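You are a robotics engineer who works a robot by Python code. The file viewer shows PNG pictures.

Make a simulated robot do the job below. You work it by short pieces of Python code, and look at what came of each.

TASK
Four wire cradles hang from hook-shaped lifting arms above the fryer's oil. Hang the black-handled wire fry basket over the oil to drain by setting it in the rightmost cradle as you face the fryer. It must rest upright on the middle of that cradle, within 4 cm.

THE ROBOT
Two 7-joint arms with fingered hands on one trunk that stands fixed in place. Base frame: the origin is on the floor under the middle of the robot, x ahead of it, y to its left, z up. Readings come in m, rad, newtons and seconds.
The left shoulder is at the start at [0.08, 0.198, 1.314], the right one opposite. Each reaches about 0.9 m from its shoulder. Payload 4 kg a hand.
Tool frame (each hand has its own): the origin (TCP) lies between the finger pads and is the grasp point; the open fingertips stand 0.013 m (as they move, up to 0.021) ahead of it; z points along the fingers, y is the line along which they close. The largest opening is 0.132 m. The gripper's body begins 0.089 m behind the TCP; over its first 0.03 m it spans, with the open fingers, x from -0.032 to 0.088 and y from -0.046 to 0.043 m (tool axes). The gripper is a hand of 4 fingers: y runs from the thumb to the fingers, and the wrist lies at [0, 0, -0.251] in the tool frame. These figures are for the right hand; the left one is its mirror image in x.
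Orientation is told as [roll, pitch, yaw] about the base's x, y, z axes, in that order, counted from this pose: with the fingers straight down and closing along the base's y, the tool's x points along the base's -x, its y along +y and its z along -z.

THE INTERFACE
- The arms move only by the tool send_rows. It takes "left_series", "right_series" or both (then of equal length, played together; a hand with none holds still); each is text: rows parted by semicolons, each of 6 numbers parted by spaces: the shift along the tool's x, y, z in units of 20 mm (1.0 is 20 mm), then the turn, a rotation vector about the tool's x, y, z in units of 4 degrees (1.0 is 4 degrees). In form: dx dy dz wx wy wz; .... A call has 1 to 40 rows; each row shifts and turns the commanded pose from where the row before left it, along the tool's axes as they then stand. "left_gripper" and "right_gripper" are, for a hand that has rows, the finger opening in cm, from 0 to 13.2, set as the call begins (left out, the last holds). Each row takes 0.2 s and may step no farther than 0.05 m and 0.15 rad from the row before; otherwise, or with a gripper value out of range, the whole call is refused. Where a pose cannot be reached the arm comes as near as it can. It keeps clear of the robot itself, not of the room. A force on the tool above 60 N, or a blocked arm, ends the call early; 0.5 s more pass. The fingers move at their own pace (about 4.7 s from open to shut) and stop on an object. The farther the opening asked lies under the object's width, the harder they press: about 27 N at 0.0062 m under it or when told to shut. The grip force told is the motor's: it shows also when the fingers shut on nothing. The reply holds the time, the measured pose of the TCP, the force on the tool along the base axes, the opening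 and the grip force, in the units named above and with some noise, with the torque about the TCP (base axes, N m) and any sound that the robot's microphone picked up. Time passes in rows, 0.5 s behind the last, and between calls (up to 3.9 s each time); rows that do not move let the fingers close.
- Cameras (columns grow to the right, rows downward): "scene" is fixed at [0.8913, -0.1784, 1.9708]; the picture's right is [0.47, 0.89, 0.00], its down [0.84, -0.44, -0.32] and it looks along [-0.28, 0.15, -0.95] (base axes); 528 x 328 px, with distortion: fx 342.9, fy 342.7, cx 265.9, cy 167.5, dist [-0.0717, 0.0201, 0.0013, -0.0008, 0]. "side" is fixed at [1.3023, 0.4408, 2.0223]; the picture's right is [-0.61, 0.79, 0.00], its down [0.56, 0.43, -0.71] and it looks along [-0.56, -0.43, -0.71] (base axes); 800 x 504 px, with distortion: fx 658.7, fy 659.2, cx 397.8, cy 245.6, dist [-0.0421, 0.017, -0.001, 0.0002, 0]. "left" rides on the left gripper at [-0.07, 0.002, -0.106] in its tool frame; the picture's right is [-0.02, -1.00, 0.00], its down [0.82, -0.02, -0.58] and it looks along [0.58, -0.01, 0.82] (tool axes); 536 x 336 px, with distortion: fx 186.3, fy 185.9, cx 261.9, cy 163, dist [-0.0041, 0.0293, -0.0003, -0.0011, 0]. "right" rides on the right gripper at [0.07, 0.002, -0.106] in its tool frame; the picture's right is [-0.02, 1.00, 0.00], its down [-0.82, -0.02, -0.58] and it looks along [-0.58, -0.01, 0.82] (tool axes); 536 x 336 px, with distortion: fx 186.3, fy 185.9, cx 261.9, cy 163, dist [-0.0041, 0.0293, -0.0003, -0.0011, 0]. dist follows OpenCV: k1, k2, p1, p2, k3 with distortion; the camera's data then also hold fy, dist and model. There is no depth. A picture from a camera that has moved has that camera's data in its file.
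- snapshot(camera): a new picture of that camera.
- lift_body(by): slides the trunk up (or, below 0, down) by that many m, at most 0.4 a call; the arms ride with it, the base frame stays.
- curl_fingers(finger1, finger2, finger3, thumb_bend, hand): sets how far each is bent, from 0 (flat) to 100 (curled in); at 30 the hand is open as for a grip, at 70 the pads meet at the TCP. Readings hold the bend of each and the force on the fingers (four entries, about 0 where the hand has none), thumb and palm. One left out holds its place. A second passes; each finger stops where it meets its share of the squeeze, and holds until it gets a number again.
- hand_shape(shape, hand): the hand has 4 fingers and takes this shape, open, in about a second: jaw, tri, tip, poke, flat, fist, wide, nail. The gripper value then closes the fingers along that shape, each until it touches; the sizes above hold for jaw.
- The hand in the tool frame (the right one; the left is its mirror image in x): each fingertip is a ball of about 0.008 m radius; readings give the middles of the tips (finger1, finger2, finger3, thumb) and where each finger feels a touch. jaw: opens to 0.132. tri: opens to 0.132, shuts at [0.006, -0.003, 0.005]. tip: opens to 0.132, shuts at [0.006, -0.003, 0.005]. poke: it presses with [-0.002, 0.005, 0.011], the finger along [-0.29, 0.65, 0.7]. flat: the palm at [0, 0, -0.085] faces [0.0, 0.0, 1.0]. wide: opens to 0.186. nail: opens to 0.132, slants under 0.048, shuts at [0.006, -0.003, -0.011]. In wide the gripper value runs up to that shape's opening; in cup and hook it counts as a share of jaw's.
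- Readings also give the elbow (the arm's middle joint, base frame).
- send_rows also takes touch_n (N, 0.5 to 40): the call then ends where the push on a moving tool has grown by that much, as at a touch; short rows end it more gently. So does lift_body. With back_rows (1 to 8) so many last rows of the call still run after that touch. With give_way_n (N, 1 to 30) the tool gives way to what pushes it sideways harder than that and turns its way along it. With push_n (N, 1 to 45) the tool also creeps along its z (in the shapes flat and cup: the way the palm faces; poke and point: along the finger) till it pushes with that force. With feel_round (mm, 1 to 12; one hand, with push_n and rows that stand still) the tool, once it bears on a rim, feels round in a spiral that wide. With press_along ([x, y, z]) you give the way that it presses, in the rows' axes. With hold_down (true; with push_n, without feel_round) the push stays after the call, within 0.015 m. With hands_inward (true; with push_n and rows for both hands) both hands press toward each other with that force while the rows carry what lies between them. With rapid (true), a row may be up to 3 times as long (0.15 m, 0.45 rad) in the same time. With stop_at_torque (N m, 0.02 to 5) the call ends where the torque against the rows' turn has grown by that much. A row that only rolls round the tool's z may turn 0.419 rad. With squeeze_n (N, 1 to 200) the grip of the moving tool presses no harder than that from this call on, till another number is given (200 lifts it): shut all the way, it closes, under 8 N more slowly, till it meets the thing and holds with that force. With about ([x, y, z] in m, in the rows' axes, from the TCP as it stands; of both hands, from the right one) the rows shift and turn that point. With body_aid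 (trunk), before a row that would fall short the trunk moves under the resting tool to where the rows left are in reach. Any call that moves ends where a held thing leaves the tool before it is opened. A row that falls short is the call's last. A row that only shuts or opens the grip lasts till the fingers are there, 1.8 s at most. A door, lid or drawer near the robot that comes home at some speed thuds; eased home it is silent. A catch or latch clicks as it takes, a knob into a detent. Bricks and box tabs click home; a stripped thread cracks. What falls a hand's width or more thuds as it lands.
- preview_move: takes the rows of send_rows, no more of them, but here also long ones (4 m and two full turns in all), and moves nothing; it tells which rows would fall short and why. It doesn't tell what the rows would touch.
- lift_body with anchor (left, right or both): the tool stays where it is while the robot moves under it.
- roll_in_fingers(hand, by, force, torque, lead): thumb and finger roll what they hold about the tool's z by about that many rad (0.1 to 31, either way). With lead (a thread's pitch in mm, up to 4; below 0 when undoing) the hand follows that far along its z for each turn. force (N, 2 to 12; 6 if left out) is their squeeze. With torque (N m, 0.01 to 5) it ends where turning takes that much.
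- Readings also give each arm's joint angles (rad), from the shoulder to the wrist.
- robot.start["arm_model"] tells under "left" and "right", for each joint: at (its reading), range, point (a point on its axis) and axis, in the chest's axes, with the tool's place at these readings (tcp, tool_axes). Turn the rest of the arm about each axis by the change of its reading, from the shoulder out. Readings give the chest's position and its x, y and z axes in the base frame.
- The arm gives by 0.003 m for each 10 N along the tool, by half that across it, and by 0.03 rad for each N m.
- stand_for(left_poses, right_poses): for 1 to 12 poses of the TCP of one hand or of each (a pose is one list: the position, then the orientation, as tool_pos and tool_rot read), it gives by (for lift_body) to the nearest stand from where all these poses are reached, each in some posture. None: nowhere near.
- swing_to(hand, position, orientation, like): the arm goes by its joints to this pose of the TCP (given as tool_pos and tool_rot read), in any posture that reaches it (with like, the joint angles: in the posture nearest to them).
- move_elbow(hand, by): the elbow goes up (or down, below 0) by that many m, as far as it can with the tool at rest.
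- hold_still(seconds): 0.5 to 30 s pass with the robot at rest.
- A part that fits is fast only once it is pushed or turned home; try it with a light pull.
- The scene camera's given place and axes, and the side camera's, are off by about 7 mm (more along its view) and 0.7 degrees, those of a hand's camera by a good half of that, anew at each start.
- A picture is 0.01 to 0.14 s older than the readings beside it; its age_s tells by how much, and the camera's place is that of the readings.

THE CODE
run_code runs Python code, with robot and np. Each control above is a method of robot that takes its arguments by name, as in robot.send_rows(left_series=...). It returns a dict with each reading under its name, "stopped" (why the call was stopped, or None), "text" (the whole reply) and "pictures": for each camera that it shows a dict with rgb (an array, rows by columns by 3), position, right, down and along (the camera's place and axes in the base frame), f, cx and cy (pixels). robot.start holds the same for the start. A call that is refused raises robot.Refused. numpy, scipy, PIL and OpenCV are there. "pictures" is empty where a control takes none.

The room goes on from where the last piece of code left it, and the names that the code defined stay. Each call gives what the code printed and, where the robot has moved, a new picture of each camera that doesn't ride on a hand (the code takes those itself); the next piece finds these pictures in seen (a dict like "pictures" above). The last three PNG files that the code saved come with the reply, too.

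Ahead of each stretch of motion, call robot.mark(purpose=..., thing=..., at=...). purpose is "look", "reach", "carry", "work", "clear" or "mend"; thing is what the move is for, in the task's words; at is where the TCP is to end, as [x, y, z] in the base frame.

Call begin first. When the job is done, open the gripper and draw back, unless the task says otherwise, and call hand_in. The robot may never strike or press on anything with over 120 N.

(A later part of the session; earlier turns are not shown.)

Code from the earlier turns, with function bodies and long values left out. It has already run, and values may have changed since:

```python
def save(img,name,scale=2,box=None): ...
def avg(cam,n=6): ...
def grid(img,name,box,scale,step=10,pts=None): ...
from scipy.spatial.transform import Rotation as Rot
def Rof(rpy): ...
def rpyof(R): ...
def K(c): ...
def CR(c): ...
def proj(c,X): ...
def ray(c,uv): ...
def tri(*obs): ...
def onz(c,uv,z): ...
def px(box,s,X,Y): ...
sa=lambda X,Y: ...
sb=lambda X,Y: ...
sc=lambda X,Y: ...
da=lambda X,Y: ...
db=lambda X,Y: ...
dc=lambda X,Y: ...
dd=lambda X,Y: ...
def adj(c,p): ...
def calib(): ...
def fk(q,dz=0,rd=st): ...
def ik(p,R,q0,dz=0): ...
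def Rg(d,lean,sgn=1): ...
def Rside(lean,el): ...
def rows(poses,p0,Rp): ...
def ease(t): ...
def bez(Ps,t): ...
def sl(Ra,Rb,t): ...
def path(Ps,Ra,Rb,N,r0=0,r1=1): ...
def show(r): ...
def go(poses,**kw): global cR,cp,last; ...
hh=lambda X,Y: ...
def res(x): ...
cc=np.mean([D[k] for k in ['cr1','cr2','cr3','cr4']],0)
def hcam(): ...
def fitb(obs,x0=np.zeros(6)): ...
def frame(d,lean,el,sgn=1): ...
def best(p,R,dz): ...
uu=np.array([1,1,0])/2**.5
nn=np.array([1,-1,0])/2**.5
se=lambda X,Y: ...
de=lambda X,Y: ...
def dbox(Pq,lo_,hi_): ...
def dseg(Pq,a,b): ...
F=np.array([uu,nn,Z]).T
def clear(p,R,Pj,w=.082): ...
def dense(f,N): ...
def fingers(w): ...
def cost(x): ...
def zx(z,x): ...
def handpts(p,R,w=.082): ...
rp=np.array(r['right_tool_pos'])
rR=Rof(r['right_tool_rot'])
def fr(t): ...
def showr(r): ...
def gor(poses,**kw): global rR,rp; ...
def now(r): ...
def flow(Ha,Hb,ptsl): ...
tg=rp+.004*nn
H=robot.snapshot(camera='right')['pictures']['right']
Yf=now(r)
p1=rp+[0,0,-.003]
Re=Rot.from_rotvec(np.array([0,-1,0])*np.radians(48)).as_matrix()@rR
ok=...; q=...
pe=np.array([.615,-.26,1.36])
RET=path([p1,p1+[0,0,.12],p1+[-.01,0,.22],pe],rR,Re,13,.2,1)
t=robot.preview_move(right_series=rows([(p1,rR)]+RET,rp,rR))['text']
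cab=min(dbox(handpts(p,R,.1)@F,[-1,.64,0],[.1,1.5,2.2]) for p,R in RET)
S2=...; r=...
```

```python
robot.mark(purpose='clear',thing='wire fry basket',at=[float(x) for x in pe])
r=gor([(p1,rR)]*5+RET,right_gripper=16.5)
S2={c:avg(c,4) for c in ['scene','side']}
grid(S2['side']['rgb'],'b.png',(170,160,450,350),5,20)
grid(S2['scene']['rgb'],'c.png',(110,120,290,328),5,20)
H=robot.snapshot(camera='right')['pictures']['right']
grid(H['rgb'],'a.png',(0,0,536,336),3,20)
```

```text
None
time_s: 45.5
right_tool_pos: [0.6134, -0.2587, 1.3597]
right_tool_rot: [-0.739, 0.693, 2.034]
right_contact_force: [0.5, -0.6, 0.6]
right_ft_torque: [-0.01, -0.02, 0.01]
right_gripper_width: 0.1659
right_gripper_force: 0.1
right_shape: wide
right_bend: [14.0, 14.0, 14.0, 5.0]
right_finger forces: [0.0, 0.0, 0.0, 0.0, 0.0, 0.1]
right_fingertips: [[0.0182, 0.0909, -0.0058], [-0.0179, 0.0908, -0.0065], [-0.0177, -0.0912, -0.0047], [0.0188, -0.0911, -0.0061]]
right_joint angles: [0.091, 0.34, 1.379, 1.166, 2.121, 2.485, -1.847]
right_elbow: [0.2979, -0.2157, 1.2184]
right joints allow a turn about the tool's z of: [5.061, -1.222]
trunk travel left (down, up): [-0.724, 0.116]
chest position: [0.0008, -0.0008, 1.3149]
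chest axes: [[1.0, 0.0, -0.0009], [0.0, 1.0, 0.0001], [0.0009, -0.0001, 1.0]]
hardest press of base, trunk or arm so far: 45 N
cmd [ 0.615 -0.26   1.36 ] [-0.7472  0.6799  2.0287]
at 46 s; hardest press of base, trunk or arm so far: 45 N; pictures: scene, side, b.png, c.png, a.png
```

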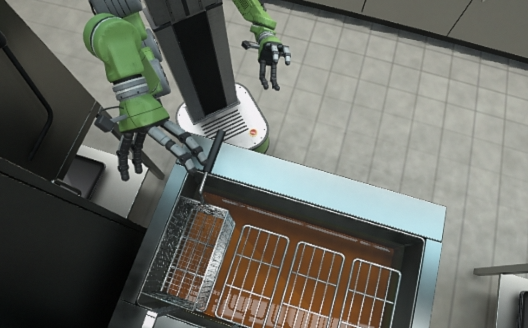

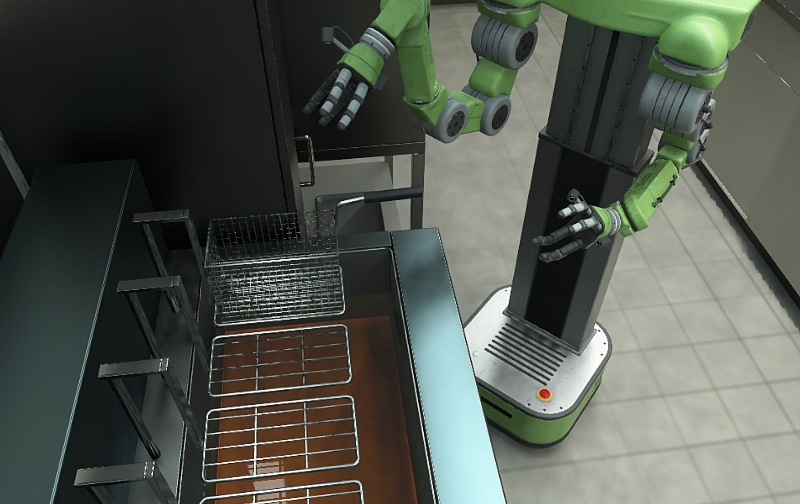

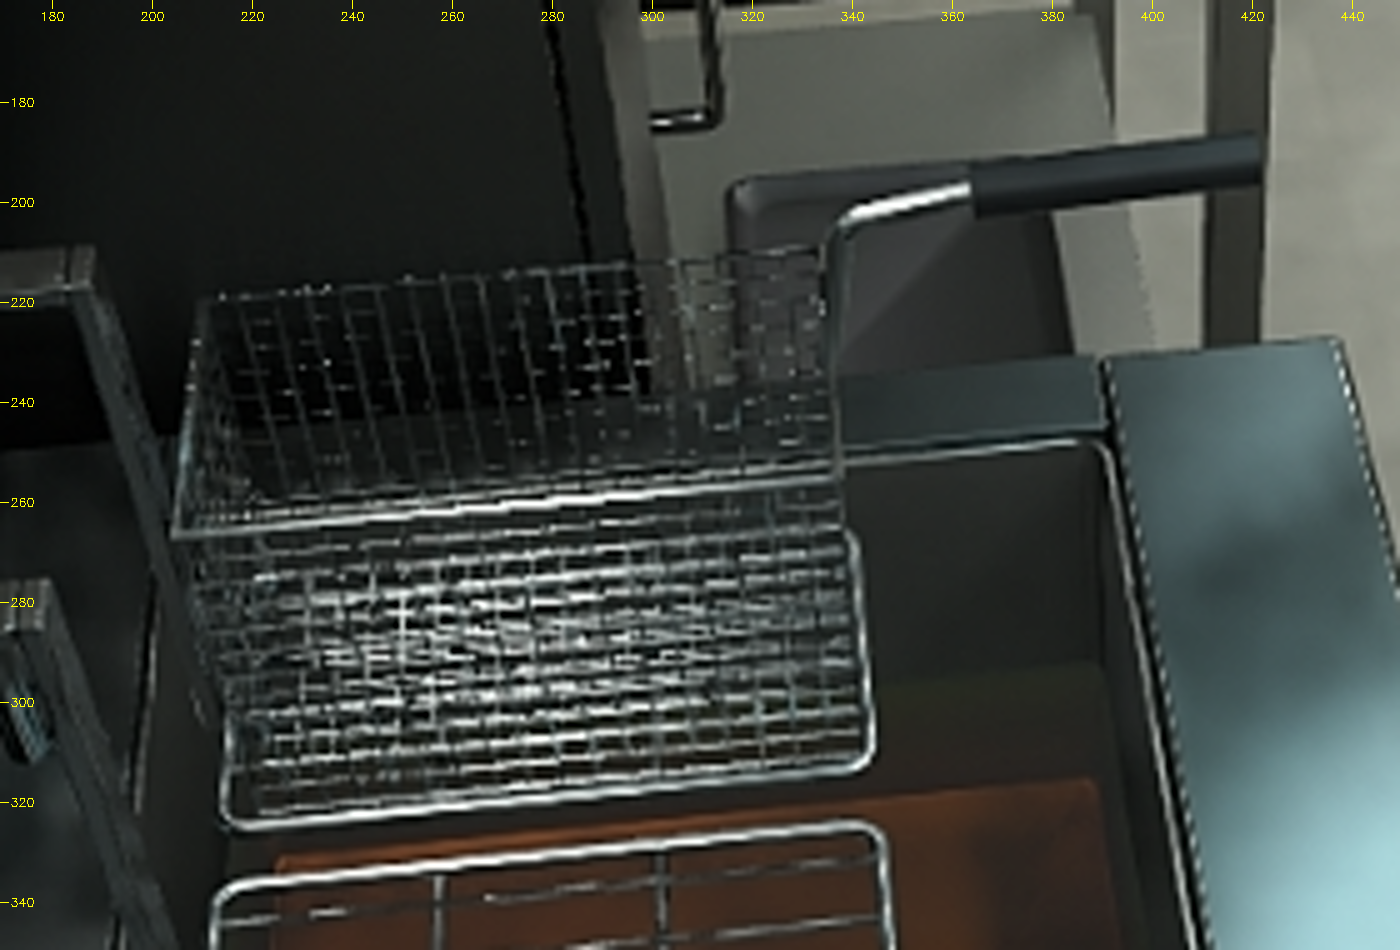

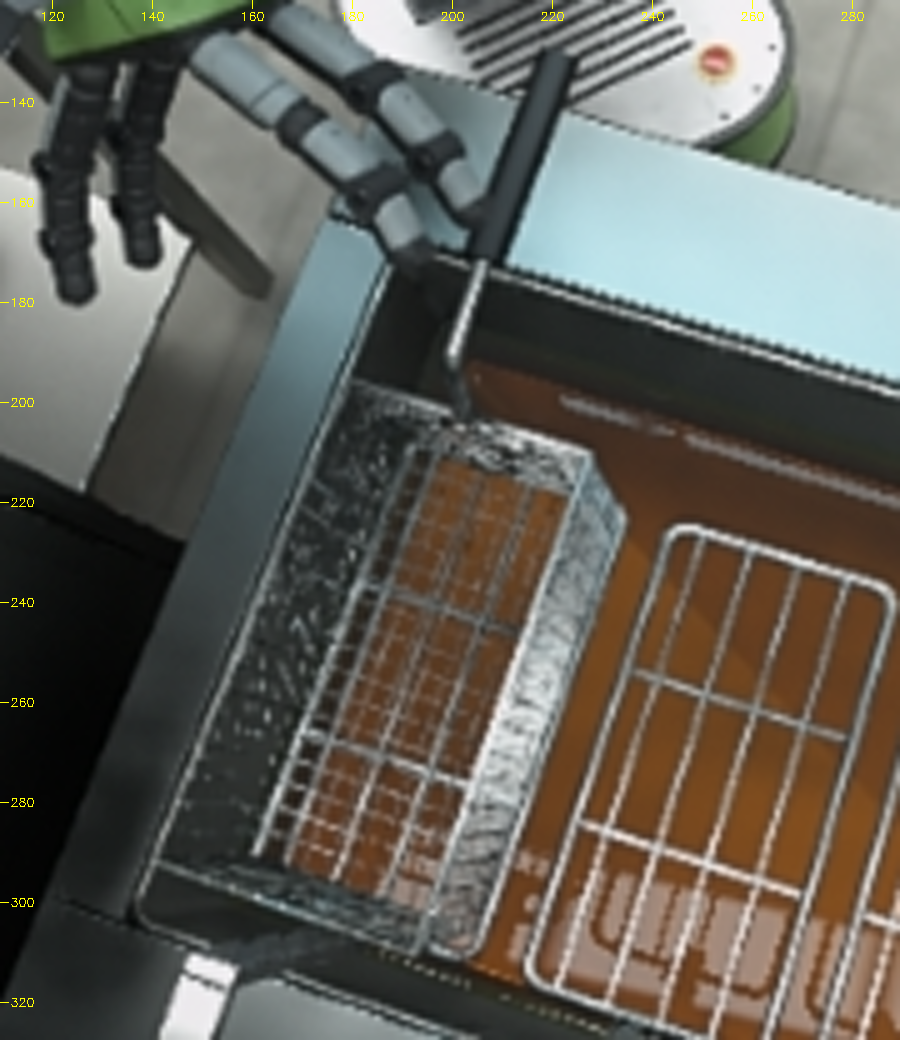

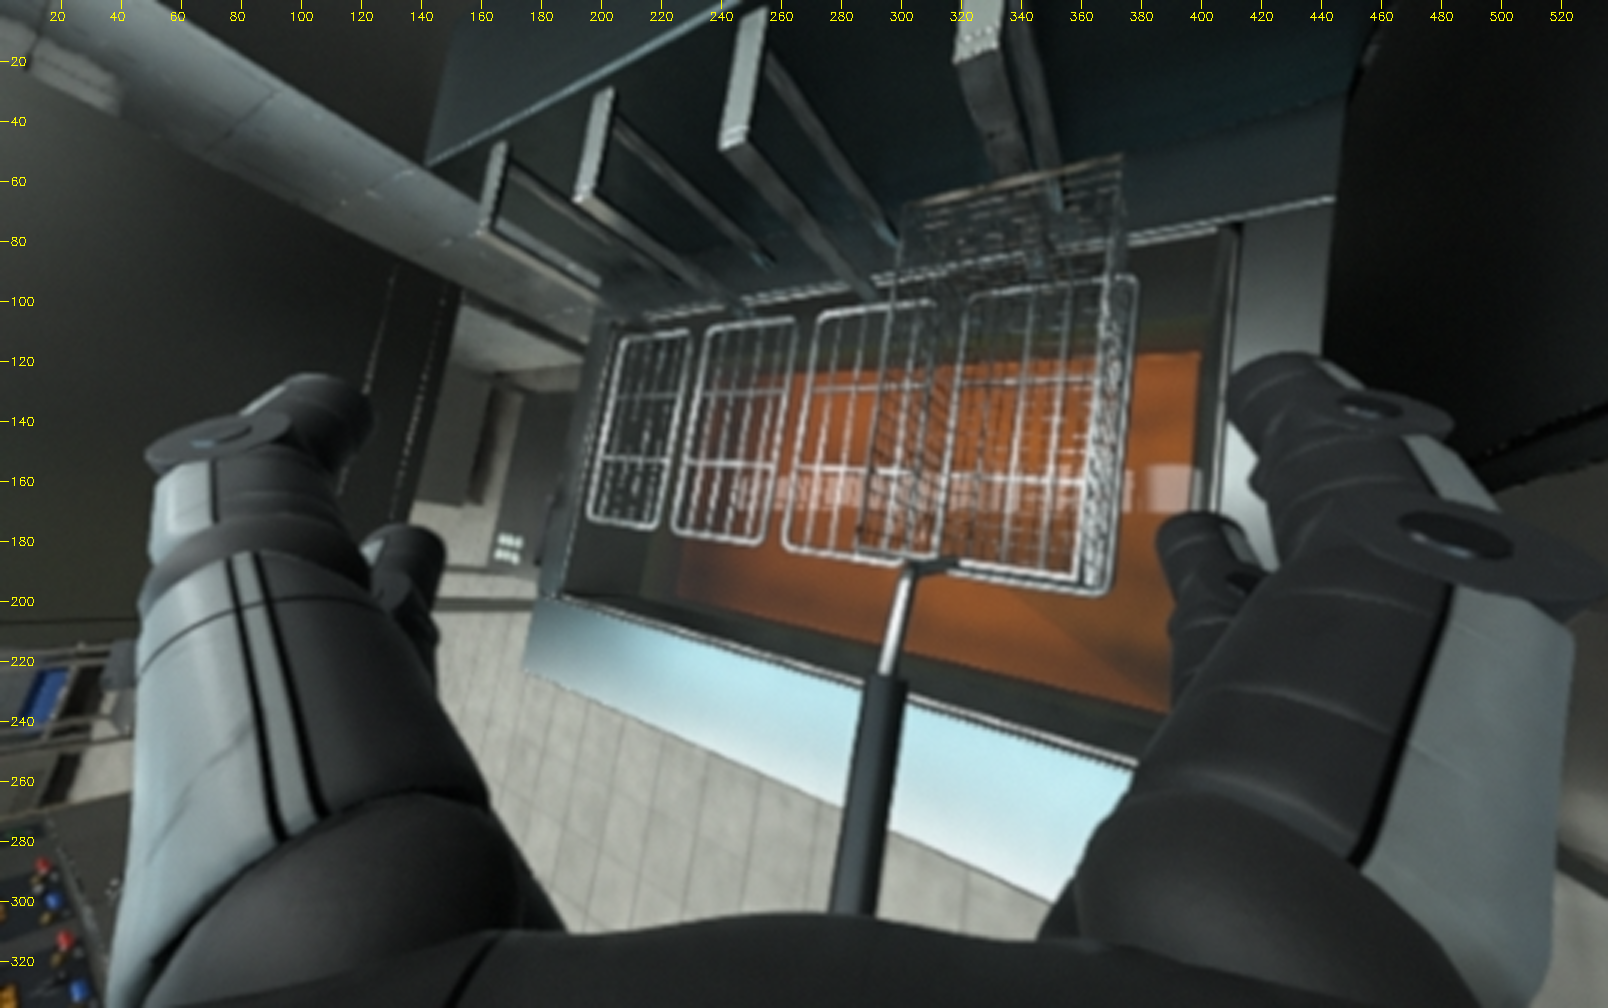

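```python
se=lambda X,Y:px((110,120),5,X,Y); de=lambda X,Y:px((170,160),5,X,Y)
obs={'h_end':(se(561,53),de(1260,157)),'h_front':(se(484,260),de(972,191)),'bend':(se(452,360),de(843,222)),
'rim_near_r':(se(588,452),de(838,470)),'rim_far_r':(se(352,379),de(820,247)),'rim_near_l':(se(417,957),de(175,536)),'rim_far_l':(se(155,862),de(201,301))}
Yf,Rb,xb=fitb(obs,np.array([.03,-.13,.02,0,0,-1.57]))
print('offset of bottom middle from cradle middle',Yf[7:].mean(0)-cc)
HL=robot.snapshot(camera='left')['pictures']['left'];save(HL['rgb'],'a.png',2)
```

```text
rms 0.5633910412109046 shift [ 0.0283 -0.1327  0.0198] yaw -45.21419179617984 pitch -0.21111429675517293 roll 0.9705170905032705
offset of bottom middle from cradle middle [-0.0012  0.0078  0.0036]
at 46 s; hardest press of base, trunk or arm so far: 45 N; pictures: a.png
```

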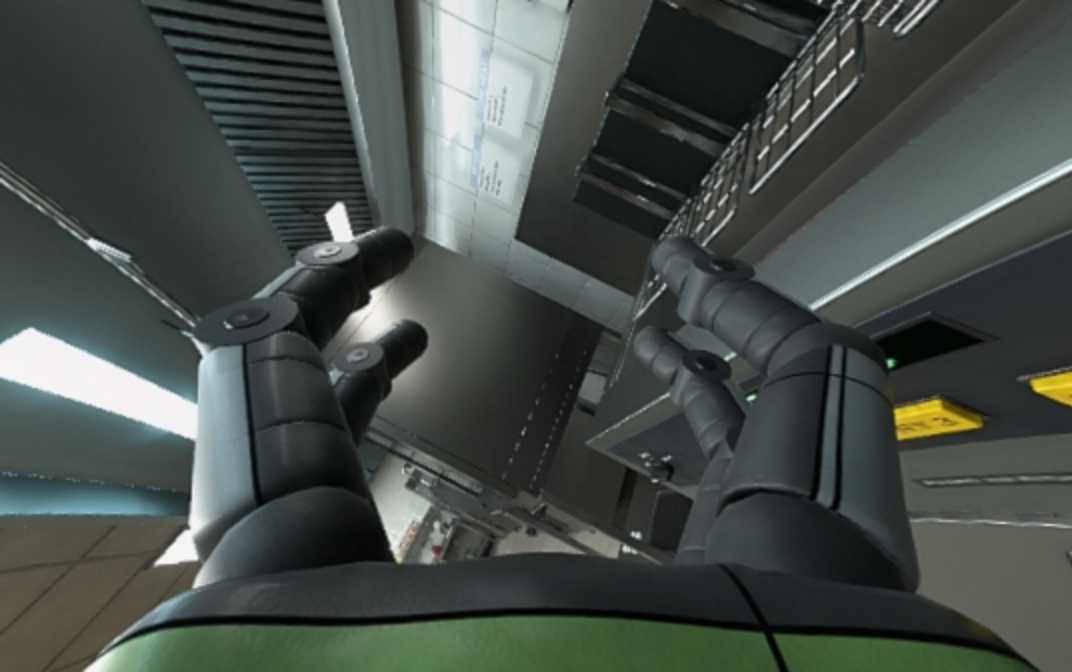

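Request:
hand_in()

```text
Handed in.
```

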